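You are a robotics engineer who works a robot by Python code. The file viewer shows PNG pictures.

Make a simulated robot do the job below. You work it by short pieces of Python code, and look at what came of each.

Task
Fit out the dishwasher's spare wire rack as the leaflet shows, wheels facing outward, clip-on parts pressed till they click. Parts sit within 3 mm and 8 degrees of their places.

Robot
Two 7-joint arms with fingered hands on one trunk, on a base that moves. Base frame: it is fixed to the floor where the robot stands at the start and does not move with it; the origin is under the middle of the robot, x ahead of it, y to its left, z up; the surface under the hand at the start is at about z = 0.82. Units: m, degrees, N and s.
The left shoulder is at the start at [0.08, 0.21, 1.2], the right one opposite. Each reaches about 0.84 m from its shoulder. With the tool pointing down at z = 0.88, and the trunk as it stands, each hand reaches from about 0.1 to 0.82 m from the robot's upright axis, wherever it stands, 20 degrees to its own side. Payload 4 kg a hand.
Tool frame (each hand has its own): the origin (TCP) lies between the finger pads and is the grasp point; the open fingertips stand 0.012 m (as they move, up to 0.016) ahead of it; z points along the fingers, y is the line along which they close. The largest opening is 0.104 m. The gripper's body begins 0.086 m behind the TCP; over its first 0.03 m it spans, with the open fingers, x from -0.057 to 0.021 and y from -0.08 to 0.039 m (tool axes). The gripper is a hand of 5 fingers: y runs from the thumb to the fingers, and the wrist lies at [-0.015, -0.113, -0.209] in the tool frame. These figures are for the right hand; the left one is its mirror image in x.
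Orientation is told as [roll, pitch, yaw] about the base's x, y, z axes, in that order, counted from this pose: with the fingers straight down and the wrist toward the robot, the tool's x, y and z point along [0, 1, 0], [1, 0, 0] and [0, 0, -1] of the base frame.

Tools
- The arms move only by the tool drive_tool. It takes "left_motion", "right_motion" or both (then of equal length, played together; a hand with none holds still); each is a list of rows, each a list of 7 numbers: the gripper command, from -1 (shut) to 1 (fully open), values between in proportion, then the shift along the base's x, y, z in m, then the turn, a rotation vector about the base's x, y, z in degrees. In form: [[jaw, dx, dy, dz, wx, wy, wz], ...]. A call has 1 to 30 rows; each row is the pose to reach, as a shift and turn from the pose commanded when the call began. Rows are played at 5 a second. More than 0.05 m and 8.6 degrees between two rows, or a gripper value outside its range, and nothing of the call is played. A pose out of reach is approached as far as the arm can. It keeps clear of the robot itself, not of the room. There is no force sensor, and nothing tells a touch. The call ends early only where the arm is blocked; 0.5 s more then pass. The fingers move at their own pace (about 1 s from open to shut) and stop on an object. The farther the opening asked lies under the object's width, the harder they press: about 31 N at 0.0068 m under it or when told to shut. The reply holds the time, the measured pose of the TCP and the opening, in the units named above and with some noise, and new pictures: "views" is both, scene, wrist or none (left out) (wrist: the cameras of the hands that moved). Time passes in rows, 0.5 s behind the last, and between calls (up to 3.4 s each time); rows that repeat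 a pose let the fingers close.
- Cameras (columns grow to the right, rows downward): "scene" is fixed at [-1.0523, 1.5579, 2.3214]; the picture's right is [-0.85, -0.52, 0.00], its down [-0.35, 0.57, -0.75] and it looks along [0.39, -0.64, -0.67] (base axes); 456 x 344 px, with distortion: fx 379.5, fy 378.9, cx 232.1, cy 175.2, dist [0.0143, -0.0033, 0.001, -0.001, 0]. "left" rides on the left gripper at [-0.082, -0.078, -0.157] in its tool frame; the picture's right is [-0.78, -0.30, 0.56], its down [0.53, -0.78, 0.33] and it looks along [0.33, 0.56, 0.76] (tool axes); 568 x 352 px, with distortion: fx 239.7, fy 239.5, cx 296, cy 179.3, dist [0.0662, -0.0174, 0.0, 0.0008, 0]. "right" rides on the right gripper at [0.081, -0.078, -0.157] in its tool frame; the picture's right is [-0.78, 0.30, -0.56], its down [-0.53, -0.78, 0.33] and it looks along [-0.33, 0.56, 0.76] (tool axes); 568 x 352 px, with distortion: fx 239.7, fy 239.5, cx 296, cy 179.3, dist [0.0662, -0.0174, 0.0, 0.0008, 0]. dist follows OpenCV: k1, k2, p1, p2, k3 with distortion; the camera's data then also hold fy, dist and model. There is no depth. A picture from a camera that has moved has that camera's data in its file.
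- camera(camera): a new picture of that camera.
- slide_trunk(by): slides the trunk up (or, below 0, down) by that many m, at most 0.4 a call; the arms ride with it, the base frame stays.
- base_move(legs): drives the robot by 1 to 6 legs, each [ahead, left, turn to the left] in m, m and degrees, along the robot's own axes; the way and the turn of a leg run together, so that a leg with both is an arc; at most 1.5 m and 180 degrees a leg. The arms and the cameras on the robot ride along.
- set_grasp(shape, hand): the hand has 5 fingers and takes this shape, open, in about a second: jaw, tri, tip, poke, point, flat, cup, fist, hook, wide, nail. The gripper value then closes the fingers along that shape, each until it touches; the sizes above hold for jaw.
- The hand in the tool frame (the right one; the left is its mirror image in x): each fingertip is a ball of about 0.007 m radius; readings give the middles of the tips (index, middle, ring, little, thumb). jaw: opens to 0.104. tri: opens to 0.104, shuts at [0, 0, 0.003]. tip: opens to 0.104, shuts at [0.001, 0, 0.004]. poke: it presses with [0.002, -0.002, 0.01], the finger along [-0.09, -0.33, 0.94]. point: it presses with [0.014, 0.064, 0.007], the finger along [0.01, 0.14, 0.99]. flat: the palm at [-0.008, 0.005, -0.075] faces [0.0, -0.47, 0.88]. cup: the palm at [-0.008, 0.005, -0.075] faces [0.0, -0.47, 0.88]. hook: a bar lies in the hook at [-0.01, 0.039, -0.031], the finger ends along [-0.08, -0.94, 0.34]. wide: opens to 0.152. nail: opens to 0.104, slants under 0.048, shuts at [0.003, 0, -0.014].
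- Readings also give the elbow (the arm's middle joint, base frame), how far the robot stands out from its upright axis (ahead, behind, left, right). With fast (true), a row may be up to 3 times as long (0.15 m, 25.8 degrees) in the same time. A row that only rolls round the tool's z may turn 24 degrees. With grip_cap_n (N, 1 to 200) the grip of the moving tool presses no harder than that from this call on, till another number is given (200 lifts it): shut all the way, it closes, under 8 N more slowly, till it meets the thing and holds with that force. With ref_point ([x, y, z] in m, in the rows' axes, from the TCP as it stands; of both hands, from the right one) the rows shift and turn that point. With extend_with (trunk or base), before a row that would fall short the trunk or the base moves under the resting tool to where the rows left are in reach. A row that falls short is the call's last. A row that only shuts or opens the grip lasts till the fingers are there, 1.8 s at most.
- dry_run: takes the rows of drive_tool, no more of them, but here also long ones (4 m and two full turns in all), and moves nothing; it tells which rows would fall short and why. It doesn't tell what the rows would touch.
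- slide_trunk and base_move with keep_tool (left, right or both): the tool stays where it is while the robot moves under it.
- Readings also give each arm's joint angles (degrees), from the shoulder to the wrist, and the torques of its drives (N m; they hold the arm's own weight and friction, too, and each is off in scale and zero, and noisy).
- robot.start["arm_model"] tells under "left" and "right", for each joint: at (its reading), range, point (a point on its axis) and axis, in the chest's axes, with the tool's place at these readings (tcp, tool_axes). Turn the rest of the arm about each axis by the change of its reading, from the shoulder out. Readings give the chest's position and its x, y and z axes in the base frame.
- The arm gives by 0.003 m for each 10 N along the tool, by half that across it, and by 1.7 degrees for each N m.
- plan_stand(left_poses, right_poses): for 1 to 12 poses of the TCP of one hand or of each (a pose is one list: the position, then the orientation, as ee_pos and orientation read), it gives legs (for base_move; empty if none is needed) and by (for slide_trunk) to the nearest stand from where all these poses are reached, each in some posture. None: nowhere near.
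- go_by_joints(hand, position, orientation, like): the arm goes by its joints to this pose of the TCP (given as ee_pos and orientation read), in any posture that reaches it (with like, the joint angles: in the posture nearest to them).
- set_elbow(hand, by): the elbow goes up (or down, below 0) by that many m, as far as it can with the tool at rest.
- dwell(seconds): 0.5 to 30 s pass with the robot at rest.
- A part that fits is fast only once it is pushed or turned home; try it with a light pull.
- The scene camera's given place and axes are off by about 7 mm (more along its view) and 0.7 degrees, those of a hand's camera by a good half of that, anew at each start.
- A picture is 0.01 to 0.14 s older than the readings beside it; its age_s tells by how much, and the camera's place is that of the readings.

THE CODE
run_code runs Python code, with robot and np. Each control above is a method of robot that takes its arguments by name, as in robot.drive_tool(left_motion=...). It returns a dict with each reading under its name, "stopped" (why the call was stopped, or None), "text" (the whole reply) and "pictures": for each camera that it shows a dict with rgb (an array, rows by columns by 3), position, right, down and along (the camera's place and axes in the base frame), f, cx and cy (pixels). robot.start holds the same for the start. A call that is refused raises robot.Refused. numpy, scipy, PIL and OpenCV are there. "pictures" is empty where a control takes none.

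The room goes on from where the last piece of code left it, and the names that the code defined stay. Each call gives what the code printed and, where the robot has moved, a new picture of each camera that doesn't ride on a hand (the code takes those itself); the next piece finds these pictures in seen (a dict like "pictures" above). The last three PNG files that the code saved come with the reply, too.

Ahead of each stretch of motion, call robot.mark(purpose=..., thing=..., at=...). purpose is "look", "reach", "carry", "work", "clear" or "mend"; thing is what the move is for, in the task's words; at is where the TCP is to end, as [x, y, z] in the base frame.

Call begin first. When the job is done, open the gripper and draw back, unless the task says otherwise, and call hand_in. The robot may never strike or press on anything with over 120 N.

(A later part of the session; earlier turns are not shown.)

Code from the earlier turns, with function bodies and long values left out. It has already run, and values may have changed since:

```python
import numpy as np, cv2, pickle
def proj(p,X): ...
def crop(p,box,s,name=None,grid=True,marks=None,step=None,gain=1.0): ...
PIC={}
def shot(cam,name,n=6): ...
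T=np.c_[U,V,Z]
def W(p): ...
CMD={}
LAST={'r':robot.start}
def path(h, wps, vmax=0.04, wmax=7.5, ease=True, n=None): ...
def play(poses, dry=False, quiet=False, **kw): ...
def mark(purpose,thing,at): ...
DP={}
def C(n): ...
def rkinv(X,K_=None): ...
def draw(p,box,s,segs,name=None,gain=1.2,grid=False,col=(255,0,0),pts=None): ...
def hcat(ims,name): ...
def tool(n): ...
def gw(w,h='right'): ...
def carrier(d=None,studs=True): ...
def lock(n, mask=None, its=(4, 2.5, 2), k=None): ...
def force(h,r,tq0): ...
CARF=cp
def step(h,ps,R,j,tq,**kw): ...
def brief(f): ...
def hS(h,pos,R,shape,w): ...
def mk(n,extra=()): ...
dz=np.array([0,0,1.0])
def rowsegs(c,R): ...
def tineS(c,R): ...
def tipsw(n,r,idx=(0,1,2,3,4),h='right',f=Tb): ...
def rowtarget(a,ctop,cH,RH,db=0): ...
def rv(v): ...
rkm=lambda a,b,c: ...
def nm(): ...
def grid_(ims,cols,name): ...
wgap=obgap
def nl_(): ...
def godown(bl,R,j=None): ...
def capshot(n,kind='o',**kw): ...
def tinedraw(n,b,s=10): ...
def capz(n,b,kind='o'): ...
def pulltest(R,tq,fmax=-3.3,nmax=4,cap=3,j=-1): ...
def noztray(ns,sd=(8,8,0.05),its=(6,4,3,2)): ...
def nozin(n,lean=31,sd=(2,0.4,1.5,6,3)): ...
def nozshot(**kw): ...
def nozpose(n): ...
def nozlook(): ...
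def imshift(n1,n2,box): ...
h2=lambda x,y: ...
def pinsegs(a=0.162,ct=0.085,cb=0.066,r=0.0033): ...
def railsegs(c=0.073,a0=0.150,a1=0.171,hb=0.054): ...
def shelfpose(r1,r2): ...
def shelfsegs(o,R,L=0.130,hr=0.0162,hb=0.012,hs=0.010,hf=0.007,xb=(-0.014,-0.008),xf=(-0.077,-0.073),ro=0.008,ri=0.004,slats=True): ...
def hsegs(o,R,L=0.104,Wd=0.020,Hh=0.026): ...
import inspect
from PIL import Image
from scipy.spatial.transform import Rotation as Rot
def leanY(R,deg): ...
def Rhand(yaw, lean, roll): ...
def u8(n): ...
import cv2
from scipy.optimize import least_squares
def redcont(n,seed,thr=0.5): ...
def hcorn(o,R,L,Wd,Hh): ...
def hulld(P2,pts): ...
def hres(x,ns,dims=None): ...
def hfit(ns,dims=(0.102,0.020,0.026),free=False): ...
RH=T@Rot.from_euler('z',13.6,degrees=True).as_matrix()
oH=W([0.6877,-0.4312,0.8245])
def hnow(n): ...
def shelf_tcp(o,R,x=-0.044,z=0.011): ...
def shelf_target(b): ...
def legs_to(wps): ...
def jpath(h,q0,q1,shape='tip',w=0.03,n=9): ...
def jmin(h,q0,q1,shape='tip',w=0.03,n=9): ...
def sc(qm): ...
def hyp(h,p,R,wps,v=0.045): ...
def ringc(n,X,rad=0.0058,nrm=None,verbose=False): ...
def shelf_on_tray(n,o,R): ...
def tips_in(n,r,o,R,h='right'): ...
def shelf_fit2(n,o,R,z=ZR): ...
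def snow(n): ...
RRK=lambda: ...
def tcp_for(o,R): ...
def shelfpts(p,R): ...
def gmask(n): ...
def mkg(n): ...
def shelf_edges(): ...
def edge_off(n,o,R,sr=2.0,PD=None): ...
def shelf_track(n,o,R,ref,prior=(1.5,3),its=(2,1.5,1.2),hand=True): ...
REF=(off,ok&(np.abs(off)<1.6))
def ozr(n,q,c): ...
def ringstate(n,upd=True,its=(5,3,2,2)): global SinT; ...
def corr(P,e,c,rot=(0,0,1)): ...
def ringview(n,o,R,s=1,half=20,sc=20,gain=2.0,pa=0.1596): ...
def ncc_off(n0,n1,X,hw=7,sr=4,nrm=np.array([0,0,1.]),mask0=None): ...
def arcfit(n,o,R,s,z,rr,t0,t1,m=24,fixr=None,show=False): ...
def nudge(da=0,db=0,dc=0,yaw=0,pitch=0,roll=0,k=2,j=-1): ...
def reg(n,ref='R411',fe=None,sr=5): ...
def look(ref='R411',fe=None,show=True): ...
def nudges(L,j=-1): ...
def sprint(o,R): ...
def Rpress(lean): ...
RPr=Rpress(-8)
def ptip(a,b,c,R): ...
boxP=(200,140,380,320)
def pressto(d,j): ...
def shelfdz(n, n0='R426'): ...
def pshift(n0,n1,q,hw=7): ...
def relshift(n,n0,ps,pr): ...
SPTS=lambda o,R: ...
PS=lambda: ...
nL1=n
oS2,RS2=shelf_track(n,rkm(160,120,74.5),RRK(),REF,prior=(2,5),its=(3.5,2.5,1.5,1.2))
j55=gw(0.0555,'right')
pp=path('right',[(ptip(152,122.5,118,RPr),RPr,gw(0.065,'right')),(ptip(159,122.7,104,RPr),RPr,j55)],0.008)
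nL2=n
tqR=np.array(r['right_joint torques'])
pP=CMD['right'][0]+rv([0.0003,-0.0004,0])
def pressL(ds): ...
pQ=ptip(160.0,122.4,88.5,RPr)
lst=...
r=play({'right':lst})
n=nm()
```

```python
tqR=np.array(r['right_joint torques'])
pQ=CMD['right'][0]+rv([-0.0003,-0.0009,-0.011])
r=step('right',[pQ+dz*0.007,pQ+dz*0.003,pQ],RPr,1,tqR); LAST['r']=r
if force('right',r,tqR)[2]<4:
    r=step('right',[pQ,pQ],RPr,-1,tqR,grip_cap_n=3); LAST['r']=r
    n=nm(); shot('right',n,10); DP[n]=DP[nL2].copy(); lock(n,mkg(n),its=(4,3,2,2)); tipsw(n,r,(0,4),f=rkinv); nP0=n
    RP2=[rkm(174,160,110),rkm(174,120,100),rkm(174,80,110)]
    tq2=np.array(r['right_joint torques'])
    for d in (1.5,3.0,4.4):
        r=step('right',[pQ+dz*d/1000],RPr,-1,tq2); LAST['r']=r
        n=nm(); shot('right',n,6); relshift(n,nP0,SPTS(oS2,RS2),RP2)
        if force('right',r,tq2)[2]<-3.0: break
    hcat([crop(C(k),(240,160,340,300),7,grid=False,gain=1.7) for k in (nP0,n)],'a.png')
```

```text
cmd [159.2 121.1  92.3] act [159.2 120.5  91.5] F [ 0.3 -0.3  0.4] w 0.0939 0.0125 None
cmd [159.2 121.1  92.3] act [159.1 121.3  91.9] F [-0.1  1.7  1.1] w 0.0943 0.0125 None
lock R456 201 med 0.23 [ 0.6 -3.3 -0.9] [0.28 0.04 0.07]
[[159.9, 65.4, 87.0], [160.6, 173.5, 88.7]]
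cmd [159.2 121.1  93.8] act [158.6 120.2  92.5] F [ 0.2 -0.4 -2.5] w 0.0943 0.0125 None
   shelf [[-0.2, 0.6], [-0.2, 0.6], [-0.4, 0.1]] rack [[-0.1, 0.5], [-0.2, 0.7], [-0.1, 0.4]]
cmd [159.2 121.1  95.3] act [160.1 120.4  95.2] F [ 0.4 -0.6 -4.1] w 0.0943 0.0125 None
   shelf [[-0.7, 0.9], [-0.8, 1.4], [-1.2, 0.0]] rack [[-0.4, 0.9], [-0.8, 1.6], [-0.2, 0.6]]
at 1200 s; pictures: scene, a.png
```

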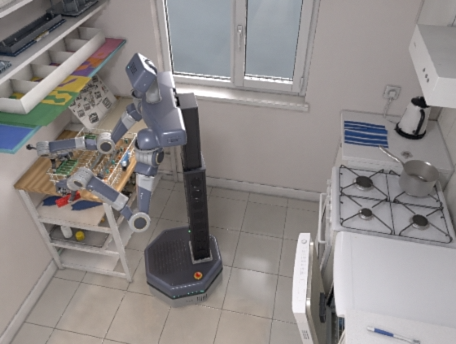

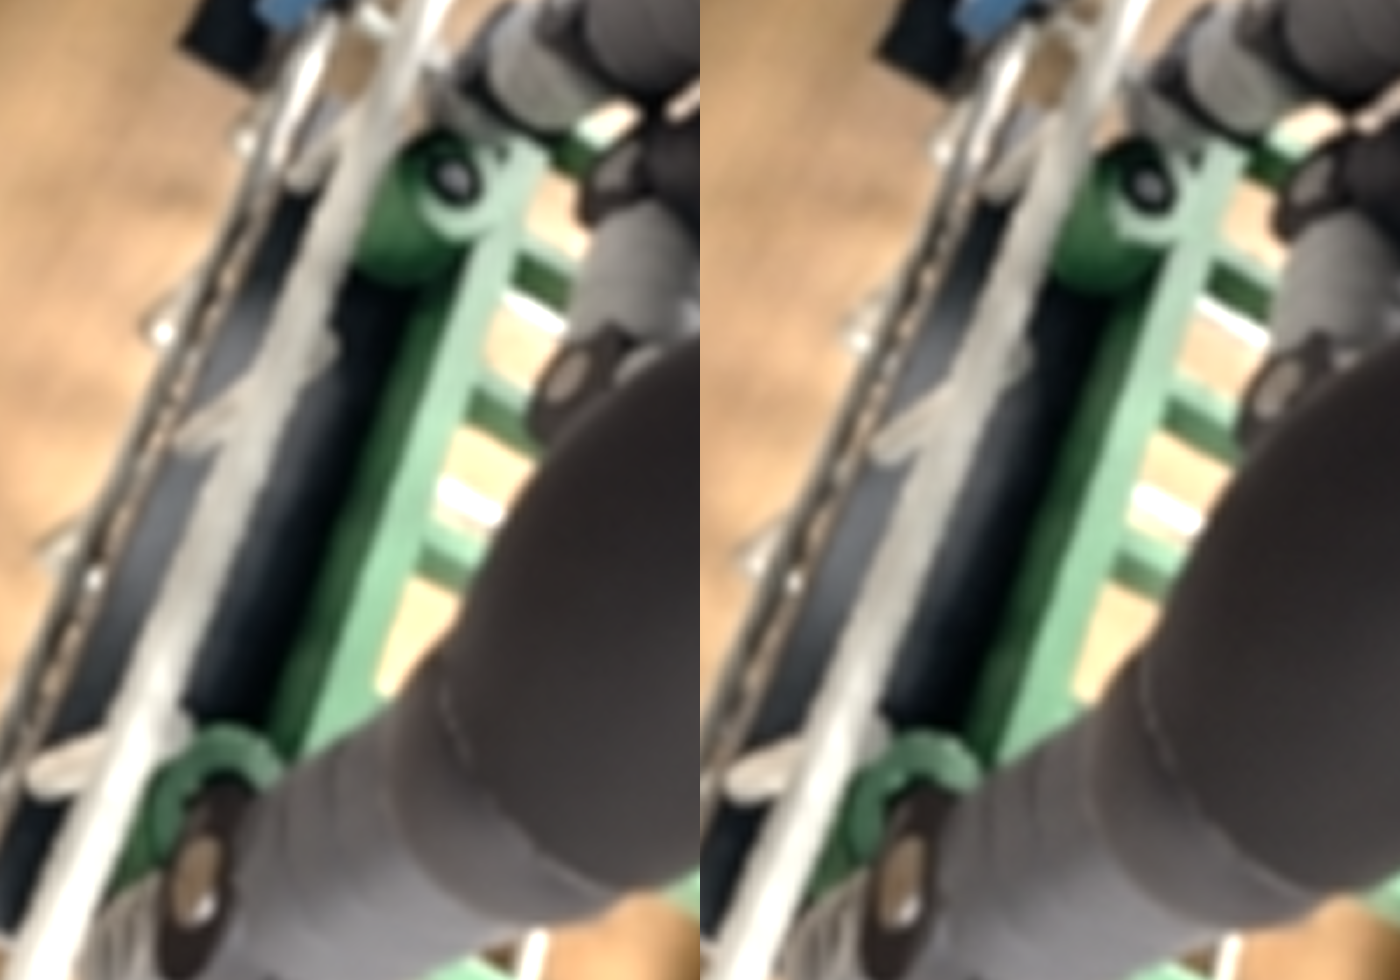

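```python
mark('clear','cup shelf',pQ+dz*0.05+rv([-0.06,-0.02,0]))
lst=[(pQ+dz*0.0005,RPr,-1),(pQ+dz*0.0005,RPr,1),(pQ+dz*0.0005,RPr,1),(pQ+dz*0.007,RPr,1),(pQ+dz*0.022+rv([-0.003,0,0]),RPr,1),(pQ+dz*0.040+rv([-0.02,-0.004,0]),RPr,1),(pQ+dz*0.048+rv([-0.05,-0.015,0]),Rot.from_euler('z',5,degrees=True).as_matrix()@RPr,1)]
r=play({'right':lst},grip_cap_n=12); LAST['r']=r
n=nm(); shot('right',n,10); print(n); DP[n]=DP[nL1].copy(); lock(n,mkg(n),its=(4,3,2,2))
sprint(*shelf_track(n,oS2,RS2,REF,prior=(2,5),its=(3,2.5,1.5,1.2)))
Image.fromarray(u8(n)).resize((1704,1056),Image.LANCZOS).save('a.png')
# pictures that show the handle plate
Xp=rkm(0,218,118); lst=[]
for k in PIC:
    if not(isinstance(k,str) and k[0] in 'RL' and k[1:].isdigit()): continue
    if (k[0]=='R' and int(k[1:])<300) or (k[0]=='L' and int(k[1:])<195): continue
    c=C(k); d=Xp-c['position']
    if d@c['along']<0.05: continue
    q=proj(c,Xp[None])[0]
    if 20<q[0]<548 and 10<q[1]<340 and mk(k)[int(q[1]),int(q[0])]==0: lst.append((k,round(float(np.linalg.norm(d)),2),(rkinv(c['position'])*1000).round().tolist()))
print(lst)
```

```text
t 1207.1 stopped None base [0.0034, 0.4464, 43.9] chest [0.0055, 0.4513, 1.2866]
  right uvz [0.7713 0.4079 0.96  ] ori [  8.2   0.2 -83.4] err [-0.5 -1.6 -0.7] [ 0.2 -0.2 -0.1] w 0.0942 elb [0.464 0.385 1.058] 
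    q [-13.1, 43.8, 10.2, 64.2, -47.1, -110.1, 101.1] tq [1.05, 14.8, -2.27, 3.28, -1.08, -0.19, 0.21]
R459
lock R459 179 med 0.23 [ 1.6 -2.4 -1.3] [0.38 0.18 0.08]
track R459 78 med 0.23 [-0.41  0.18 -0.24  0.27  0.15 -0.01]
rings [[159.9, 160.3, 75.4], [159.8, 80.3, 74.4]] rot [ 0.7 -0.4 -0.1]
[('L197', 0.33, [-226.0, 11.0, 232.0]), ('L198', 0.32, [-215.0, 10.0, 231.0]), ('L199', 0.32, [-221.0, 12.0, 231.0]), ('L200', 0.32, [-218.0, 12.0, 232.0]), ('L201', 0.32, [-221.0, 10.0, 231.0]), ('L203', 0.33, [-244.0, 182.0, 331.0]), ('L204', 0.33, [-247.0, 179.0, 332.0]), ('L205', 0.33, [-245.0, 182.0, 331.0]), ('L206', 0.33, [-247.0, 179.0, 332.0]), ('L207', 0.33, [-247.0, 179.0, 332.0]), ('L208', 0.33, [-247.0, 179.0, 332.0]), ('L209', 0.39, [-247.0, 180.0, 420.0]), ('L210', 0.39, [-246.0, 181.0, 421.0]), ('L211', 0.39, [-248.0, 180.0, 422.0]), ('R344', 0.3, [-238.0, 85.0, 245.0]), ('L212', 0.39, [-246.0, 181.0, 421.0]), ('R345', 0.3, [-239.0, 85.0, 232.0]), ('R346', 0.29, [-239.0, 85.0, 217.0]), ('R347', 0.29, [-239.0, 86.0, 226.0]), ('R348', 0.29, [-238.0, 85.0, 215.0]), ('R349', 0.29, [-238.0, 85.0, 223.0]), ('R350', 0.3, [-238.0, 85.0, 241.0]), ('R351', 0.3, [-240.0, 85.0, 233.0]), ('R352', 0.29, [-239.0, 85.0, 223.0]), ('R353', 0.3, [-240.0, 85.0, 229.0]), ('R354', 0.3, [-239.0, 85.0, 249.0]), ('R355', 0.3, [-239.0, 84.0, 232.0]), ('R356', 0.29, [-239.0, 84.0, 216.0]), ('R357', 0.29, [-238.0, 84.0, 224.0]), ('R358', 0.29, [-238.0, 85.0, 224.0]), ('R359', 0.29, [-239.0, 84.0, 217.0]), ('R360', 0.29, [-239.0, 85.0, 226.0]), ('R361', 0.3, [-240.0, 85.0, 250.0]), ('R362', 0.29, [-239.0, 85.0, 228.0]), ('R363', 0.29, [-240.0, 87.0, 213.0]), ('R364', 0.29, [-238.0, 84.0, 212.0]), ('R365', 0.29, [-238.0, 84.0, 214.0]), ('R366', 0.29, [-239.0, 85.0, 221.0]), ('R367', 0.29, [-239.0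, 85.0, 223.0]), ('R368', 0.29, [-239.0, 84.0, 225.0]), ('R372', 0.28, [-240.0, 165.0, 245.0]), ('L213', 0.39, [-246.0, 181.0, 421.0]), ('R373', 0.27, [-239.0, 162.0, 232.0]), ('R374', 0.26, [-238.0, 161.0, 216.0]), ('R375', 0.27, [-239.0, 161.0, 221.0]), ('R376', 0.27, [-239.0, 161.0, 222.0]), ('R380', 0.3, [-239.0, 124.0, 279.0]), ('L214', 0.39, [-246.0, 181.0, 421.0]), ('R381', 0.29, [-238.0, 123.0, 262.0]), ('R382', 0.29, [-237.0, 122.0, 246.0]), ('R383', 0.29, [-237.0, 123.0, 250.0]), ('R384', 0.29, [-238.0, 123.0, 251.0]), ('R388', 0.34, [-242.0, 47.0, 277.0]), ('R389', 0.33, [-239.0, 44.0, 263.0]), ('R390', 0.33, [-241.0, 45.0, 259.0]), ('R391', 0.32, [-241.0, 44.0, 244.0]), ('R392', 0.32, [-240.0, 44.0, 250.0]), ('L244', 0.43, [-290.0, 448.0, 334.0])]
at 1209 s; pictures: scene, a.png
```

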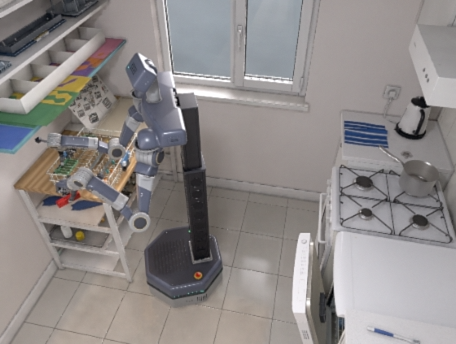

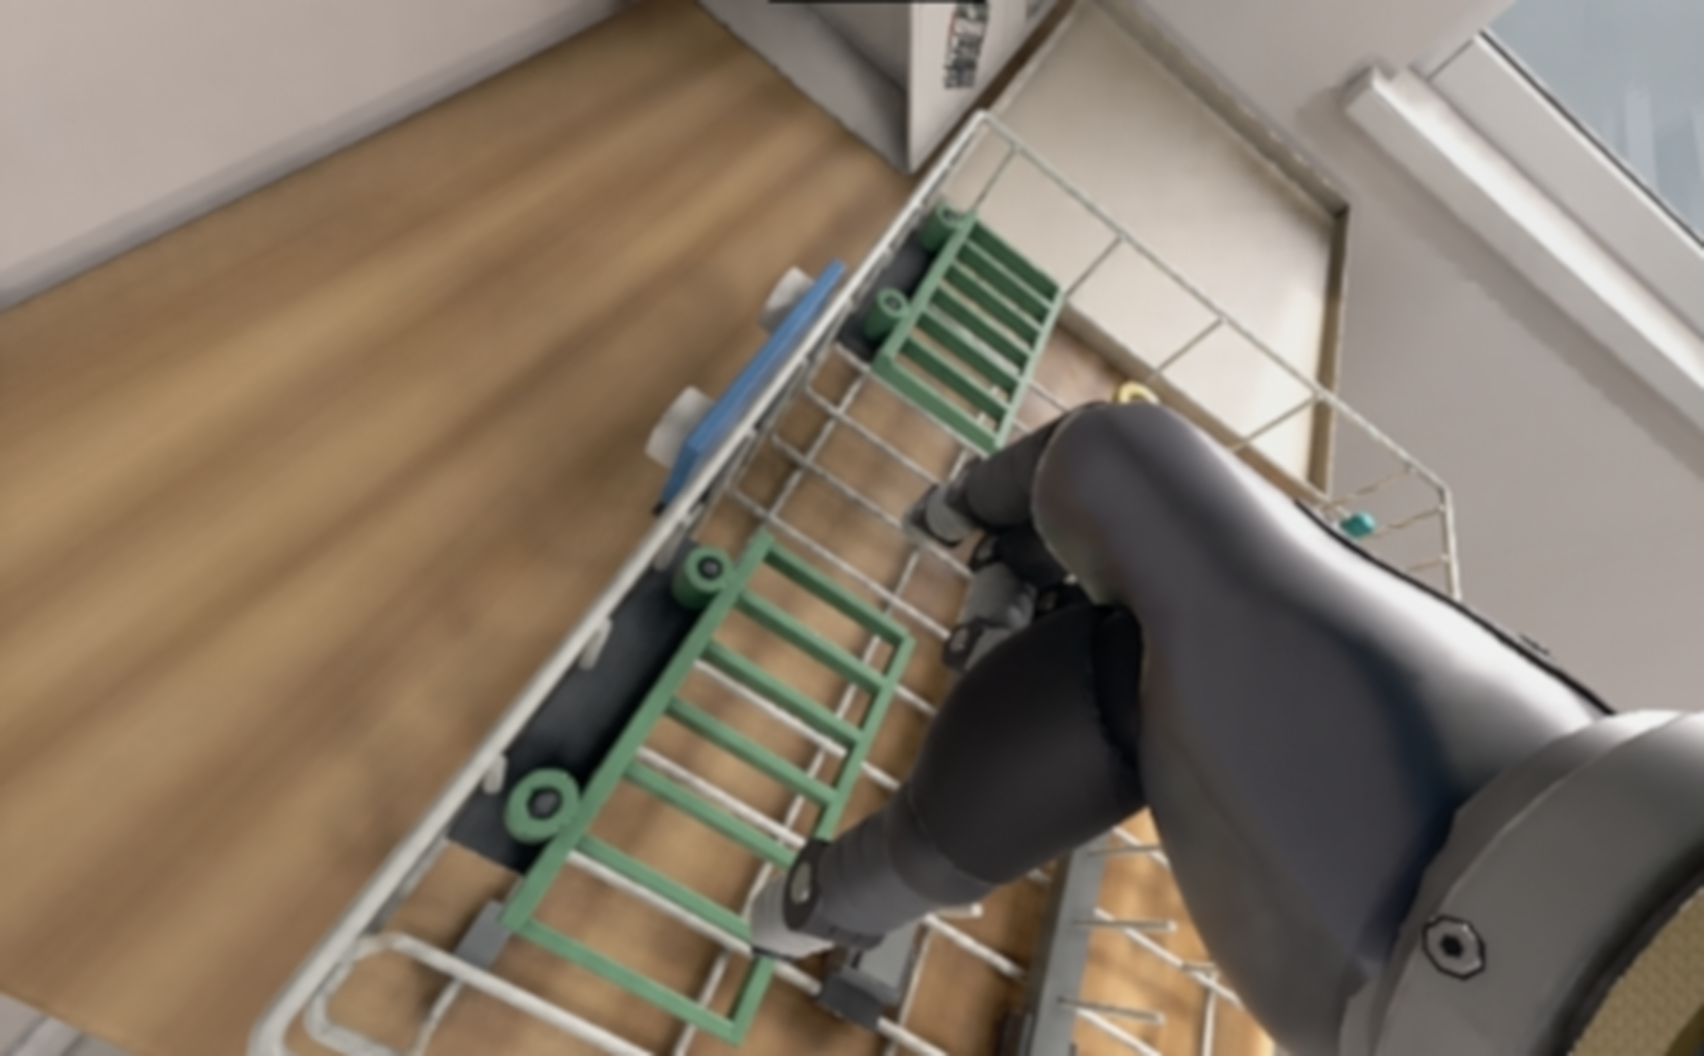

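```python
def platesegs(a0,a1,b0,b1,c0,c1):
    P={(i,j,k):rkm((a0,a1)[i],(b0,b1)[j],(c0,c1)[k]) for i in(0,1) for j in(0,1) for k in(0,1)}
    return [(P[x],P[y]) for x in P for y in P if x<y and sum(abs(np.array(x)-np.array(y)))==1]
NS=['L197','L203','R374','R392','R346','L244']
for k in NS:
    if k=='L244': lock(k,mk(k),its=(6,4,3,2,2))
    print(k,None if k not in DP else DP[k].round(1))
def plateview(pl,ns=NS,sc=None):
    ims=[]
    for k in ns:
        q=proj(C(k),np.array([rkm(a,218,c) for a in(-58,58) for c in(95,140)])); c_=q.mean(0); h=max(np.ptp(q[:,0]),np.ptp(q[:,1]))/2+6
        box=(int(c_[0]-h),int(max(c_[1]-h,0)),int(c_[0]+h),int(max(c_[1]-h,0)+2*h)); s=max(1,int(600/(2*h)))
        ims.append(draw(C(k),box,s,platesegs(*pl) if pl else [],col=(255,0,0),gain=1.4))
    grid_(ims,3,'a.png')
plateview((-45,45,214,222,105,130))
```

```text
L197 [ 0.9  0.4 -1.  -0.  -0.2  0.2]
L203 [ 0.7  0.7 -0.6 -0.2 -0.1 -0. ]
R374 [ 0.6 -1.9 -1.5 -0.1 -0.1  0.2]
R392 [-0.2 -1.6 -1.8 -0.1 -0.   0.1]
R346 [-0.2 -2.   0.3 -0.1  0.   0. ]
lock L244 103 med 0.12 [-0.4 -1.5 -0.2] [-0.08  0.08  0.16]
L244 [ 0.1 -1.6 -0.2 -0.1  0.1  0.2]
at 1209 s; pictures: a.png
```

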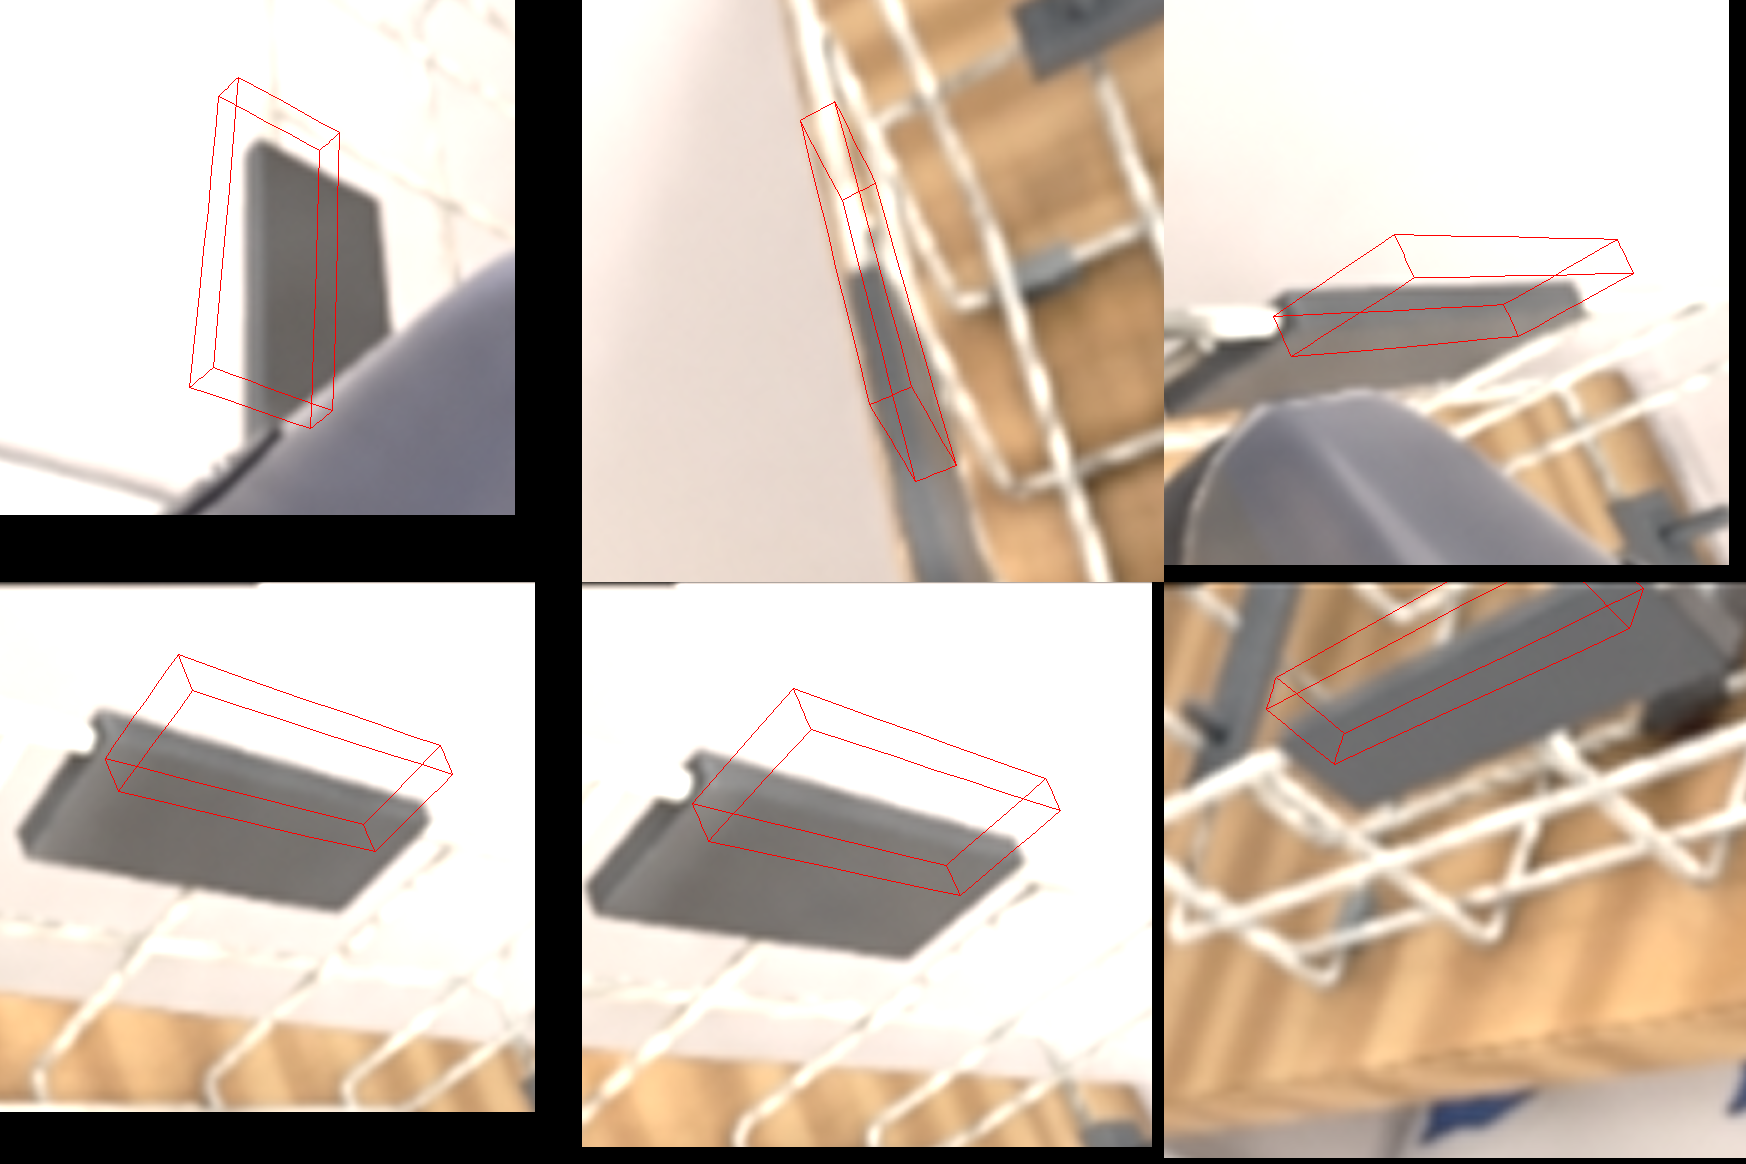

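```python
def box_edges(pl):
    a0,a1,b0,b1,c0,c1=pl
    return np.array([rkm(a,b,c) for a in(a0,a1) for b in(b0,b1) for c in(c0,c1)])
def greycont(n,seed,win=70):
    im=PIC[n]['rgb'].astype(np.float32); s=4
    im=cv2.resize(im,None,fx=s,fy=s,interpolation=cv2.INTER_CUBIC); g=im.mean(2)
    x,y=int(seed[0]*s),int(seed[1]*s); lv=np.median(g[y-6:y+6,x-6:x+6])
    bg=np.percentile(g[max(0,y-120):y+120,max(0,x-120):x+120],75)
    thr=np.sqrt((lv**2+bg**2)/2)*0.5+(lv+bg)/4
    m=(g<thr).astype(np.uint8); nl,lab=cv2.connectedComponents(m); m=(lab==lab[y,x]).astype(np.uint8)
    cs,_=cv2.findContours(m,cv2.RETR_EXTERNAL,cv2.CHAIN_APPROX_NONE); c=max(cs,key=len)[:,0,:].astype(float)
    return ((c+0.5)/s-0.5)[::3]
pl=np.array([-55,55,214,222,86,116.])
NF=['L197','L203','R374','R392','R346','R388','R356']
CP={k:greycont(k,proj(C(k),rkm(10,214,103)[None])[0]) for k in NF}
for sr in (6,3,2,1.5):
    sel={k:np.abs(hulld(proj(C(k),box_edges(pl)),CP[k]))<sr for k in NF}
    s_=least_squares(lambda p_:np.concatenate([hulld(proj(C(k),box_edges(p_)),CP[k][sel[k]]) for k in NF]),pl,loss='cauchy',f_scale=0.4); pl=s_.x
    print(pl.round(1),np.median(np.abs(s_.fun)).round(2),{k:int(v.sum()) for k,v in sel.items()})
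def plateview(pl,ns=NS):
    ims=[]
    for k in ns:
        q=proj(C(k),np.array([rkm(a,218,c) for a in(-60,60) for c in(82,120)])); c_=q.mean(0); h=max(np.ptp(q[:,0]),np.ptp(q[:,1]))/2+6
        box=(int(c_[0]-h),int(max(c_[1]-h,0)),int(c_[0]+h),int(max(c_[1]-h,0)+2*h)); s=max(1,int(620/(2*h)))
        ims.append(draw(C(k),box,s,platesegs(*pl),col=(255,0,0),gain=1.1))
    grid_(ims,3,'a.png')
plateview(pl)
```

```text
[-56.   54.2 213.6 220.5  83.7 116.2] 0.14 {'L197': 150, 'L203': 0, 'R374': 245, 'R392': 247, 'R346': 259, 'R388': 232, 'R356': 258}
[-56.   54.3 213.7 220.6  83.6 116.2] 0.12 {'L197': 19, 'L203': 0, 'R374': 203, 'R392': 242, 'R346': 251, 'R388': 229, 'R356': 250}
[-56.   54.3 213.7 220.6  83.6 116.2] 0.11 {'L197': 11, 'L203': 0, 'R374': 188, 'R392': 239, 'R346': 249, 'R388': 225, 'R356': 248}
[-56.   54.3 213.7 220.6  83.6 116.2] 0.11 {'L197': 9, 'L203': 0, 'R374': 176, 'R392': 238, 'R346': 247, 'R388': 223, 'R356': 246}
at 1209 s; pictures: a.png
```

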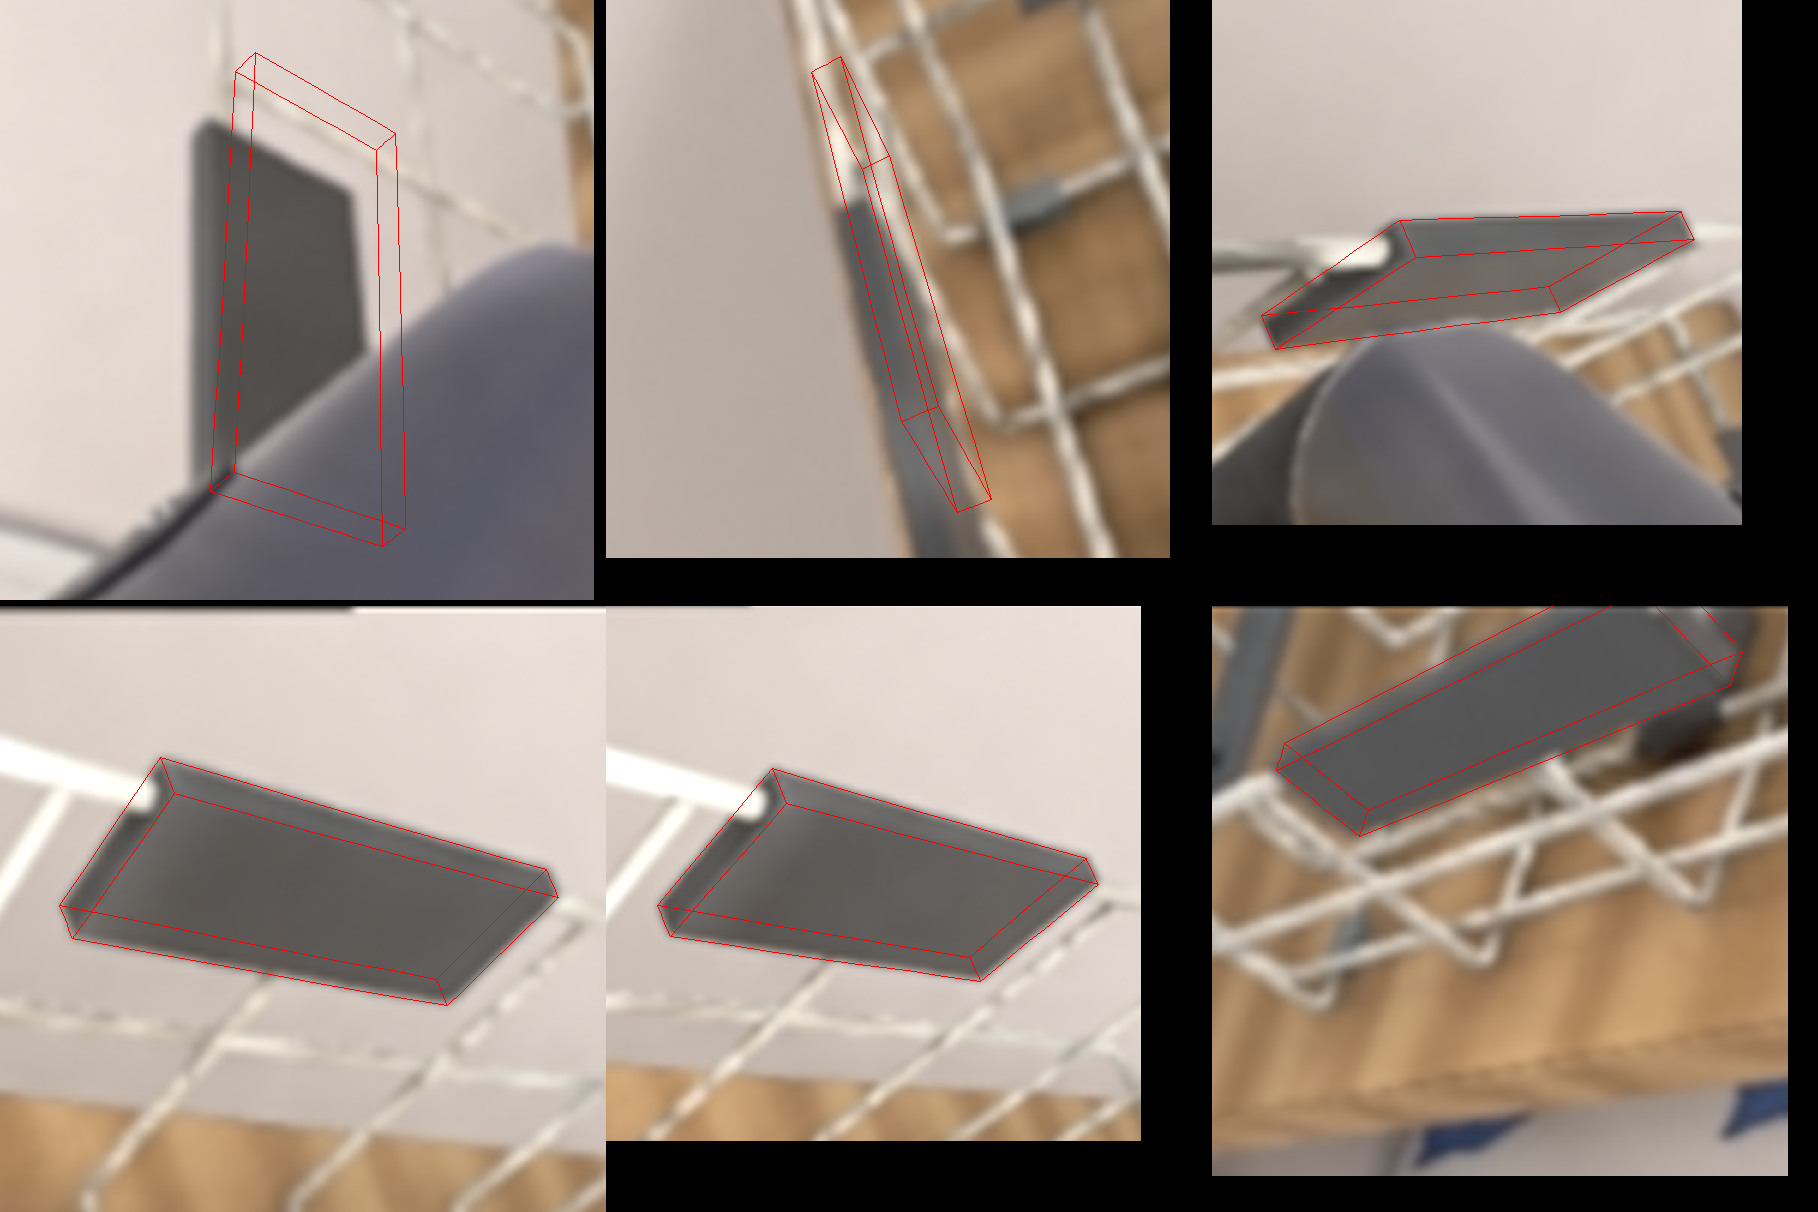

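```python
n=nl_(); shot('left',n,12); print(n); nH0=n
def usegs(o,R,L=0.102,Wd=0.019,Hh=0.026,sw=0.009,sh=0.019):
    pr=[(-Wd/2,0),(-Wd/2,Hh),(Wd/2,Hh),(Wd/2,0),(sw/2,0),(sw/2,sh),(-sw/2,sh),(-sw/2,0)]
    P=lambda x,i:o+R@np.array([x,pr[i%8][0],pr[i%8][1]])
    return [(P(-L/2,i),P(-L/2,i+1)) for i in range(8)]+[(P(-L/2,i),P(L/2,i)) for i in (1,2,3,7)]+[(P(L/2,i),P(L/2,i+1)) for i in range(3)]
o,R=hnow(n)
a=crop(C(n),(315,170,385,230),13,grid=True,gain=1.0)
b=draw(C(n),(270,170,385,260),8,usegs(o,R),col=(0,255,255),gain=1.0)
hcat([a,b],'a.png')
print(LAST['r']['left_fingertips'])
```

```text
L245
[[-0.0101, 0.0122, 0.0049], [0.0082, 0.0139, 0.004], [0.0239, -0.0055, -0.0651], [0.0375, -0.006, -0.0694], [-0.0008, -0.0171, 0.0025]]
at 1213 s; pictures: a.png
```

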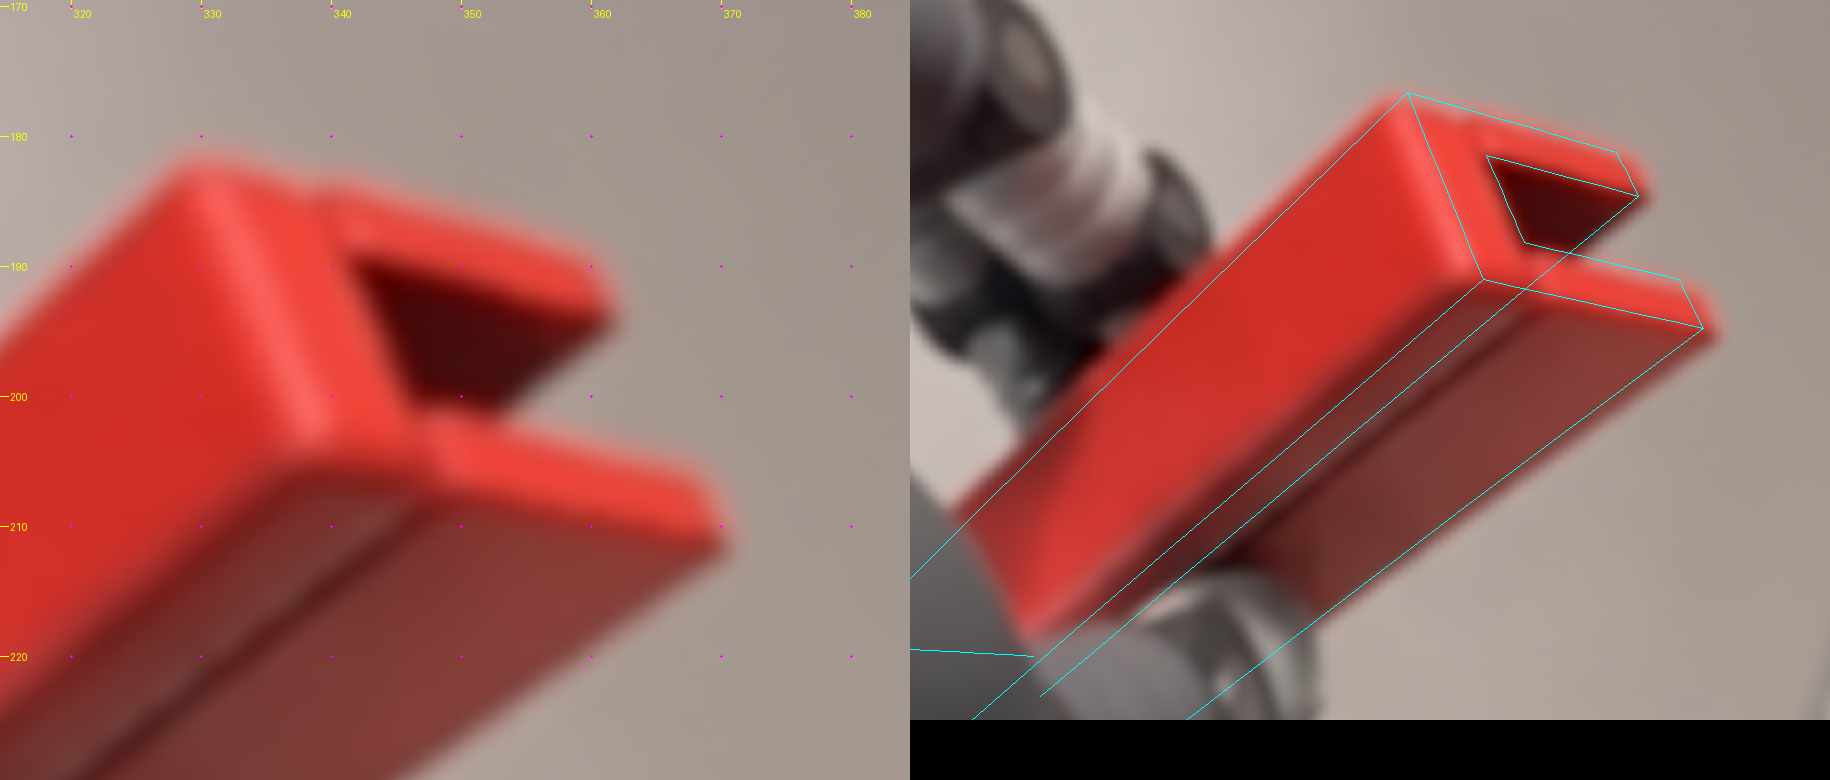

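```python
def u_edges(d,far=False,xmax=-0.005):
    L,Wd,Hh,sw,sh=d; P=[];D=[]
    def seg(a,b,k):
        a=np.array(a,float)/1000;b=np.array(b,float)/1000
        for i in range(k): P.append(a+(b-a)*(i+0.7)/(k+0.4)); D.append((b-a)/np.linalg.norm(b-a))
    x=-L/2; xe=xmax*1000
    seg((x,-Wd/2,2),(x,-Wd/2,Hh-2),6)            # far cheek outer edge
    seg((x,-Wd/2+1,0),(x,-sw/2-1,0),2); seg((x,sw/2+1,0),(x,Wd/2-1,0),2)
    seg((x,-sw/2,1),(x,-sw/2,sh-2),5); seg((x,sw/2,1),(x,sw/2,sh-2),5); seg((x,-sw/2+1.5,sh),(x,sw/2-1.5,sh),3)
    seg((x,Wd/2,2),(x,Wd/2,sh-2),5)
    seg((x+2,Wd/2,0),(xe,Wd/2,0),14); seg((x+2,-Wd/2,Hh),(xe,-Wd/2,Hh),14); seg((x+1,-sw/2,0),(x+7,-sw/2,0),3)
    seg((x+4,Wd/2,sh),(xe-5,Wd/2,sh),0)
    if far:
        seg((xe,Wd/2,0),(L/2-2,Wd/2,0),8); seg((xe,-Wd/2,Hh),(L/2-2,-Wd/2,Hh),8); seg((L/2,-Wd/2+2,Hh),(L/2,Wd/2-2,Hh),5); seg((L/2,Wd/2,2),(L/2,Wd/2,Hh-2),5)
    return np.array(P),np.array(D)
def hfit3(items,d0,freed=True,its=(3,2,1.5,1.2)):
    # items: (n,o,R,far,sigma6)
    x=np.zeros(6*len(items)+5)
    def pose(i,x):
        n,o,R,far,sg=items[i]; y=x[6*i:6*i+6]; Rn=R@Rot.from_rotvec(np.radians(y[3:])).as_matrix(); c0=np.array([0,0,0.014])
        return o+R@(c0+y[:3]/1000)-Rn@c0,Rn
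    for sr in its:
        E=[]
        for i,it in enumerate(items):
            e,nr,off,ok,g=edge_off(it[0],*pose(i,x),sr,u_edges(d0+x[-5:],it[3])); E.append((e,nr,ok))
        def fr(x):
            out=[]
            for i,it in enumerate(items):
                o,R=pose(i,x); e,nr,ok=E[i]; q=proj(C(it[0]),o+u_edges(d0+x[-5:],it[3])[0]@R.T)
                out+=[((e-q)*nr).sum(1)[ok]/0.3,x[6*i:6*i+6]/np.array(it[4])]
            return np.concatenate(out+[x[-5:]/(np.array([2,1.5,2,1.5,2]) if freed else 0.01)])
        s=least_squares(fr,x,loss='cauchy',f_scale=1.5); x=s.x
    for i,it in enumerate(items): print(it[0],int(E[i][2].sum()),x[6*i:6*i+6].round(1))
    print('dims',(d0+x[-5:]).round(1),'med %.2f'%(np.median(np.abs(s.fun))*0.3))
    return [pose(i,x) for i in range(len(items))],d0+x[-5:]
dH=np.array([102,19,27,9.5,20.]); sT=(2,2,0.8,0.3,0.3,1)
ps,dH=hfit3([('L238',oH,RH,True,sT),('L240',oH,RH,False,sT),('L241',oH,RH,False,sT),(nH0,*hnow(nH0),False,(1.5,1,1.5,2,2,1.5))],dH)
t=tool(nH0); o,R=ps[-1]; tips=(t[0]+np.array(LAST['r']['left_fingertips'])[[0,1,4]]@t[1].T-o)@R*1000; print(tips.round(1))
hcat([draw(C(k),(270,170,385,260),8,usegs(*p_,*(dH/1000)),col=(0,255,255),gain=g) for k,p_,g in (('L241',ps[2],1.5),(nH0,ps[3],1))],'a.png')
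```

```text
L238 50 [-1.7 -1.2  0.2  0.4 -0.2  0.1]
L240 36 [-1.3 -0.8 -0.3 -0.1 -0.1  0.1]
L241 37 [-1.1  0.6  0.2 -0.   0.  -1.2]
L245 52 [ 0.7 -0.1 -2.  -3.1 -1.5  0.2]
dims [101.8  19.5  30.1   9.3  21.4] med 0.12
[[ -8.1 -13.6  13.9]
 [  9.  -15.1  20.6]
 [  0.   15.9  17.7]]
at 1213 s; pictures: a.png
```

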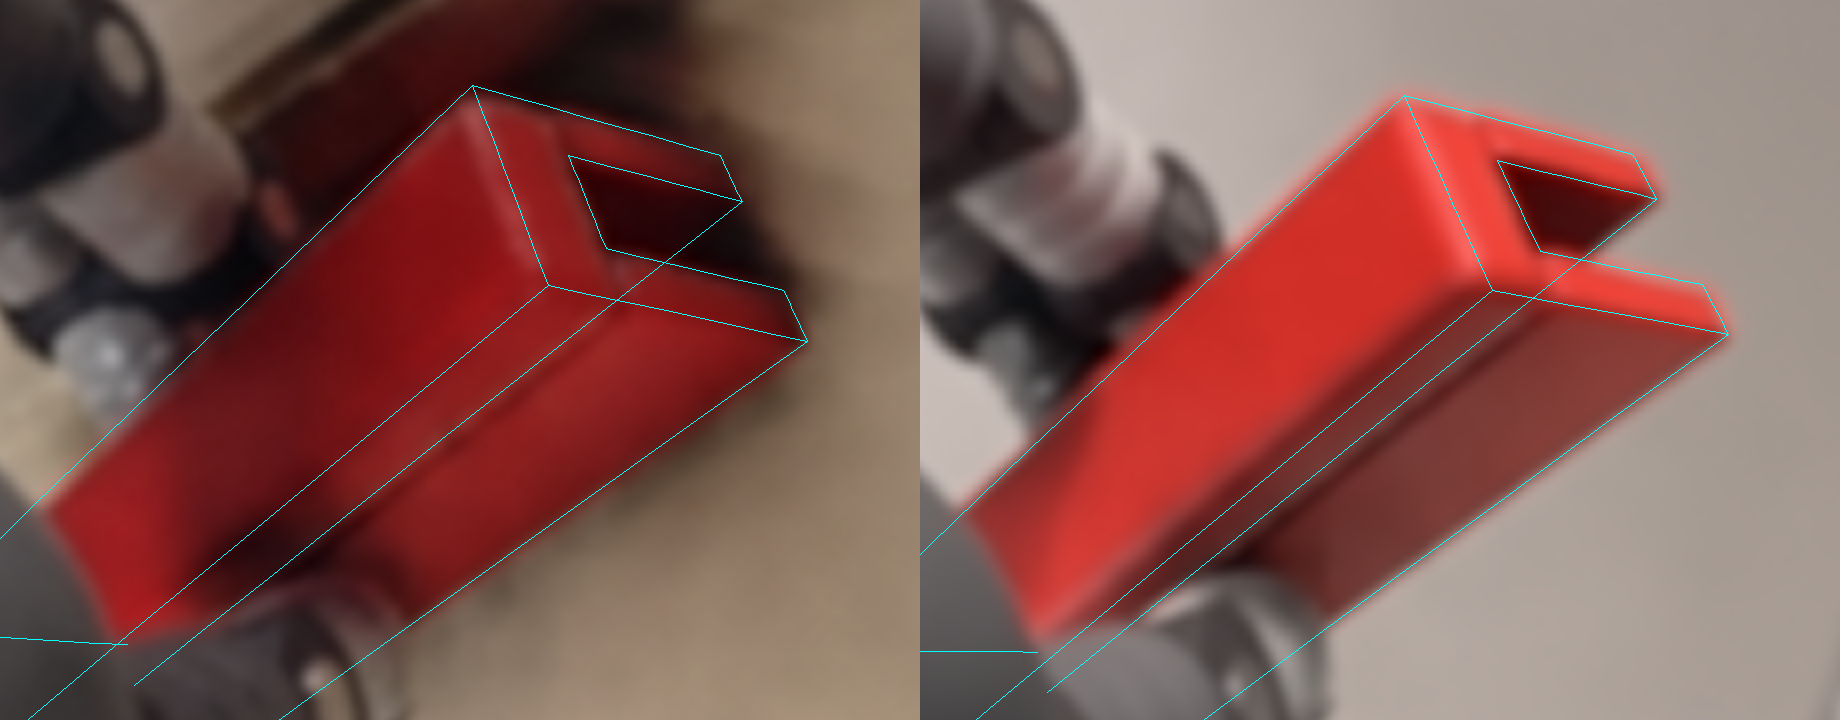

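```python
t=tool(nH0); o,R=ps[-1]; HinT=(t[1].T@(o-t[0]),t[1].T@R)
import types
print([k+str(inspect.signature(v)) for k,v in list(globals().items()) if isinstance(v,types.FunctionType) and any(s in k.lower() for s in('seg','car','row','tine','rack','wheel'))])
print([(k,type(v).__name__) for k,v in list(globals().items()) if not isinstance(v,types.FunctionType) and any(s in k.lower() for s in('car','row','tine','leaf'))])
brief(wgap)
```

```text
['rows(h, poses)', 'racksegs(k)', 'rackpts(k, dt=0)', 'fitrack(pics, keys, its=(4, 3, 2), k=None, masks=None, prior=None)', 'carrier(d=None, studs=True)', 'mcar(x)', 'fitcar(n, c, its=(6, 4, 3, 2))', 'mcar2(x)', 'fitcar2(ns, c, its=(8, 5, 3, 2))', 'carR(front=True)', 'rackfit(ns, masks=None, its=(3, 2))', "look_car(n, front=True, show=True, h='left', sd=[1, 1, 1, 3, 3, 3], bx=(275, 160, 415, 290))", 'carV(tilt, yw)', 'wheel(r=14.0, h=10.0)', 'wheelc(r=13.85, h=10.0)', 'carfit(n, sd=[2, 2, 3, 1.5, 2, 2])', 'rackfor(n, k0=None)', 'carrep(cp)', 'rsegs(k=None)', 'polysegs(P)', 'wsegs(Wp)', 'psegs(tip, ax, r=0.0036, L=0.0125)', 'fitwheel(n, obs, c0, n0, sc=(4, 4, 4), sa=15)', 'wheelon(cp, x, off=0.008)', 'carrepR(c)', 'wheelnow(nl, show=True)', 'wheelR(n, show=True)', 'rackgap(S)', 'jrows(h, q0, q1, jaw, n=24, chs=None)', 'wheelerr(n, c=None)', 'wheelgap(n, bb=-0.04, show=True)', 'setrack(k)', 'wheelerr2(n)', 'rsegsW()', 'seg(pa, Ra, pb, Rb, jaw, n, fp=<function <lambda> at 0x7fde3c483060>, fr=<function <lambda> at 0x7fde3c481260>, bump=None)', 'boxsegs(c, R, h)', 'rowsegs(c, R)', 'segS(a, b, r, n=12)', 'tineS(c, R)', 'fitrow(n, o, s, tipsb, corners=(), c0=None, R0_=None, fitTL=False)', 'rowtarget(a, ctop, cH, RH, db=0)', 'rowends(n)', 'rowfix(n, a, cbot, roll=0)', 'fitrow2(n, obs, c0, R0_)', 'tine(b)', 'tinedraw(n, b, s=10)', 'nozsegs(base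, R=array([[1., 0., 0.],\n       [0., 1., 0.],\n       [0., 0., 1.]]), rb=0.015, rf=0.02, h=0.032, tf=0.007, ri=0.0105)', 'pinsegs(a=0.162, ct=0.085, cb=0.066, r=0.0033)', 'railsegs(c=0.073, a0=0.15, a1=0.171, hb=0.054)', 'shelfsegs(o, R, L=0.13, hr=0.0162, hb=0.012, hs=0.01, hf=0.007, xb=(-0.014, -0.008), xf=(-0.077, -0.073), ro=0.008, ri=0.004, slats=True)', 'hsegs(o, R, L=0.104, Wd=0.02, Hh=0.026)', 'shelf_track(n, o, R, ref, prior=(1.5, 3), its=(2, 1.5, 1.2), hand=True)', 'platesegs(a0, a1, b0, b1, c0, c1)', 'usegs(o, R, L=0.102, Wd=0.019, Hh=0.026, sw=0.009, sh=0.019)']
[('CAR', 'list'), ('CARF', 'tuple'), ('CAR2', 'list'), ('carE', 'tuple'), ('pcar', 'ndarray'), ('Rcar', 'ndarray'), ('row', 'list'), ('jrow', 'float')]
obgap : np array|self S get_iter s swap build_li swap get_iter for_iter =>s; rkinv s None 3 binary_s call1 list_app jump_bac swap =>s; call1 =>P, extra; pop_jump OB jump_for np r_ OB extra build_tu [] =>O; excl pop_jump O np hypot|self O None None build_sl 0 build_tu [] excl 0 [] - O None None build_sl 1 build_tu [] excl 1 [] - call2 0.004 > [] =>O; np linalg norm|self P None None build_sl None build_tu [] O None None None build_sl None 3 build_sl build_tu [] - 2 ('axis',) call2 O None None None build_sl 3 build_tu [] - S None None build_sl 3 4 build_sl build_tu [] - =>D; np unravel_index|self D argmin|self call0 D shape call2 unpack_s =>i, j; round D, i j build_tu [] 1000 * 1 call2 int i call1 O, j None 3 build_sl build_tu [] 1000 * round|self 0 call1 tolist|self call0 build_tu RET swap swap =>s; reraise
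at 1213 s; pictures: none, as the robot has not moved
```

```python
brief(carrier); brief(rowsegs); brief(tineS); brief(rowtarget)
print(CARF); 
Xl=W([0.955,-0.21,0.965]); nl=T@np.array([-0.873,0,0.488]); L_=[]
for k in PIC:
    if not isinstance(k,str): continue
    try: c=C(k)
    except Exception: continue
    d=Xl-c['position']; D_=np.linalg.norm(d)
    if d@c['along']/D_<0.6: continue
    L_.append((round(float(-d@nl/D_/D_),2),k,round(float(D_),2),proj(c,Xl[None])[0].round().tolist()))
L_.sort(reverse=True); print(L_[:15])
```

```text
carrier : d copy to_bool pop_jump CD =>d, d; 'th' [] 2 / =>t, d; get|self 'th2' 4.4 call2 2 / =>t2; box d 'L' [] unary_ne 2 / d 'L' [] 2 / d 'H' [] unary_ne 2 / d 'H' [] 2 / t unary_ne t call6 box d 'Wt' [] unary_ne 2 / d 'Wt' [] 2 / d 'H' [] unary_ne 2 / d 'Lt' [] - d 'H' [] unary_ne 2 / t2 unary_ne t2 call6 build_li =>S; studs to_bool pop_jump S (-1, 1) get_iter s swap build_li swap get_iter for_iter =>s; cyl s, d 'sl' [] * d 'st' [] d 'sr' [] t, t d 'sh' [] + call5 list_app jump_bac swap =>s; += =>S; S get_iter s swap build_li swap get_iter for_iter =>s, s; 0.001 * list_app jump_bac swap =>s; RET swap swap =>s; reraise swap swap =>s; reraise

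rowsegs : boxsegs c, R None None build_sl 2 build_tu [] BH * 2 / - R BL 2 / BW 2 / BH 2 / build_tu call3 TX get_iter x swap build_li swap get_iter for_iter =>x, c; R None None build_sl 0 build_tu [] x * + c, R None None build_sl 0 build_tu [] x * + R None None build_sl 2 build_tu [] TL * + build_tu list_app jump_bac swap =>x; + RET swap swap =>x; reraise

tineS : np concatenate|self TX get_iter x swap build_li swap get_iter for_iter =>x; segS c, R None None build_sl 0 build_tu [] x * + c, R None None build_sl 0 build_tu [] x * + R None None build_sl 2 build_tu [] TL * + 0.0016 call3 list_app jump_bac swap =>x; call1 RET swap swap =>x; reraise

rowtarget : np c_ B_ A_ unary_ne Z build_tu [] =>Rw; Rw, RH T @ =>Rt_; rk a, db ctop build_li call1 Rt_, cH @ - Rt_ build_tu RET

(array([0.36661569, 0.44062908, 0.91003163]), array([[ 0.40764806, -0.01330669, -0.91304216],
       [-0.91312211,  0.00016292, -0.40768613],
       [ 0.0055737 ,  0.99991145, -0.01208422]]))
[(4.44, 'R385', 0.22, [335.0, -24.0]), (4.43, 'R386', 0.21, [378.0, -80.0]), (4.39, 'R387', 0.22, [329.0, -4.0]), (3.85, 'L3', 0.25, [344.0, 178.0]), (2.85, 'R341', 0.33, [303.0, -159.0]), (2.84, 'R343', 0.34, [294.0, -133.0]), (2.73, 'R158', 0.18, [236.0, -69.0]), (2.72, 'R155', 0.18, [235.0, -65.0]), (2.56, 'R45', 0.36, [402.0, -28.0]), (2.48, 'R46', 0.36, [436.0, -66.0]), (2.45, 'R268', 0.39, [459.0, 440.0]), (2.36, 'R33', 0.4, [386.0, -17.0]), (2.36, 'R30', 0.4, [385.0, -15.0]), (2.3, 'L9', 0.35, [406.0, -141.0]), (2.29, 'R31', 0.39, [438.0, -75.0])]
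at 1213 s; pictures: none, as the robot has not moved
```

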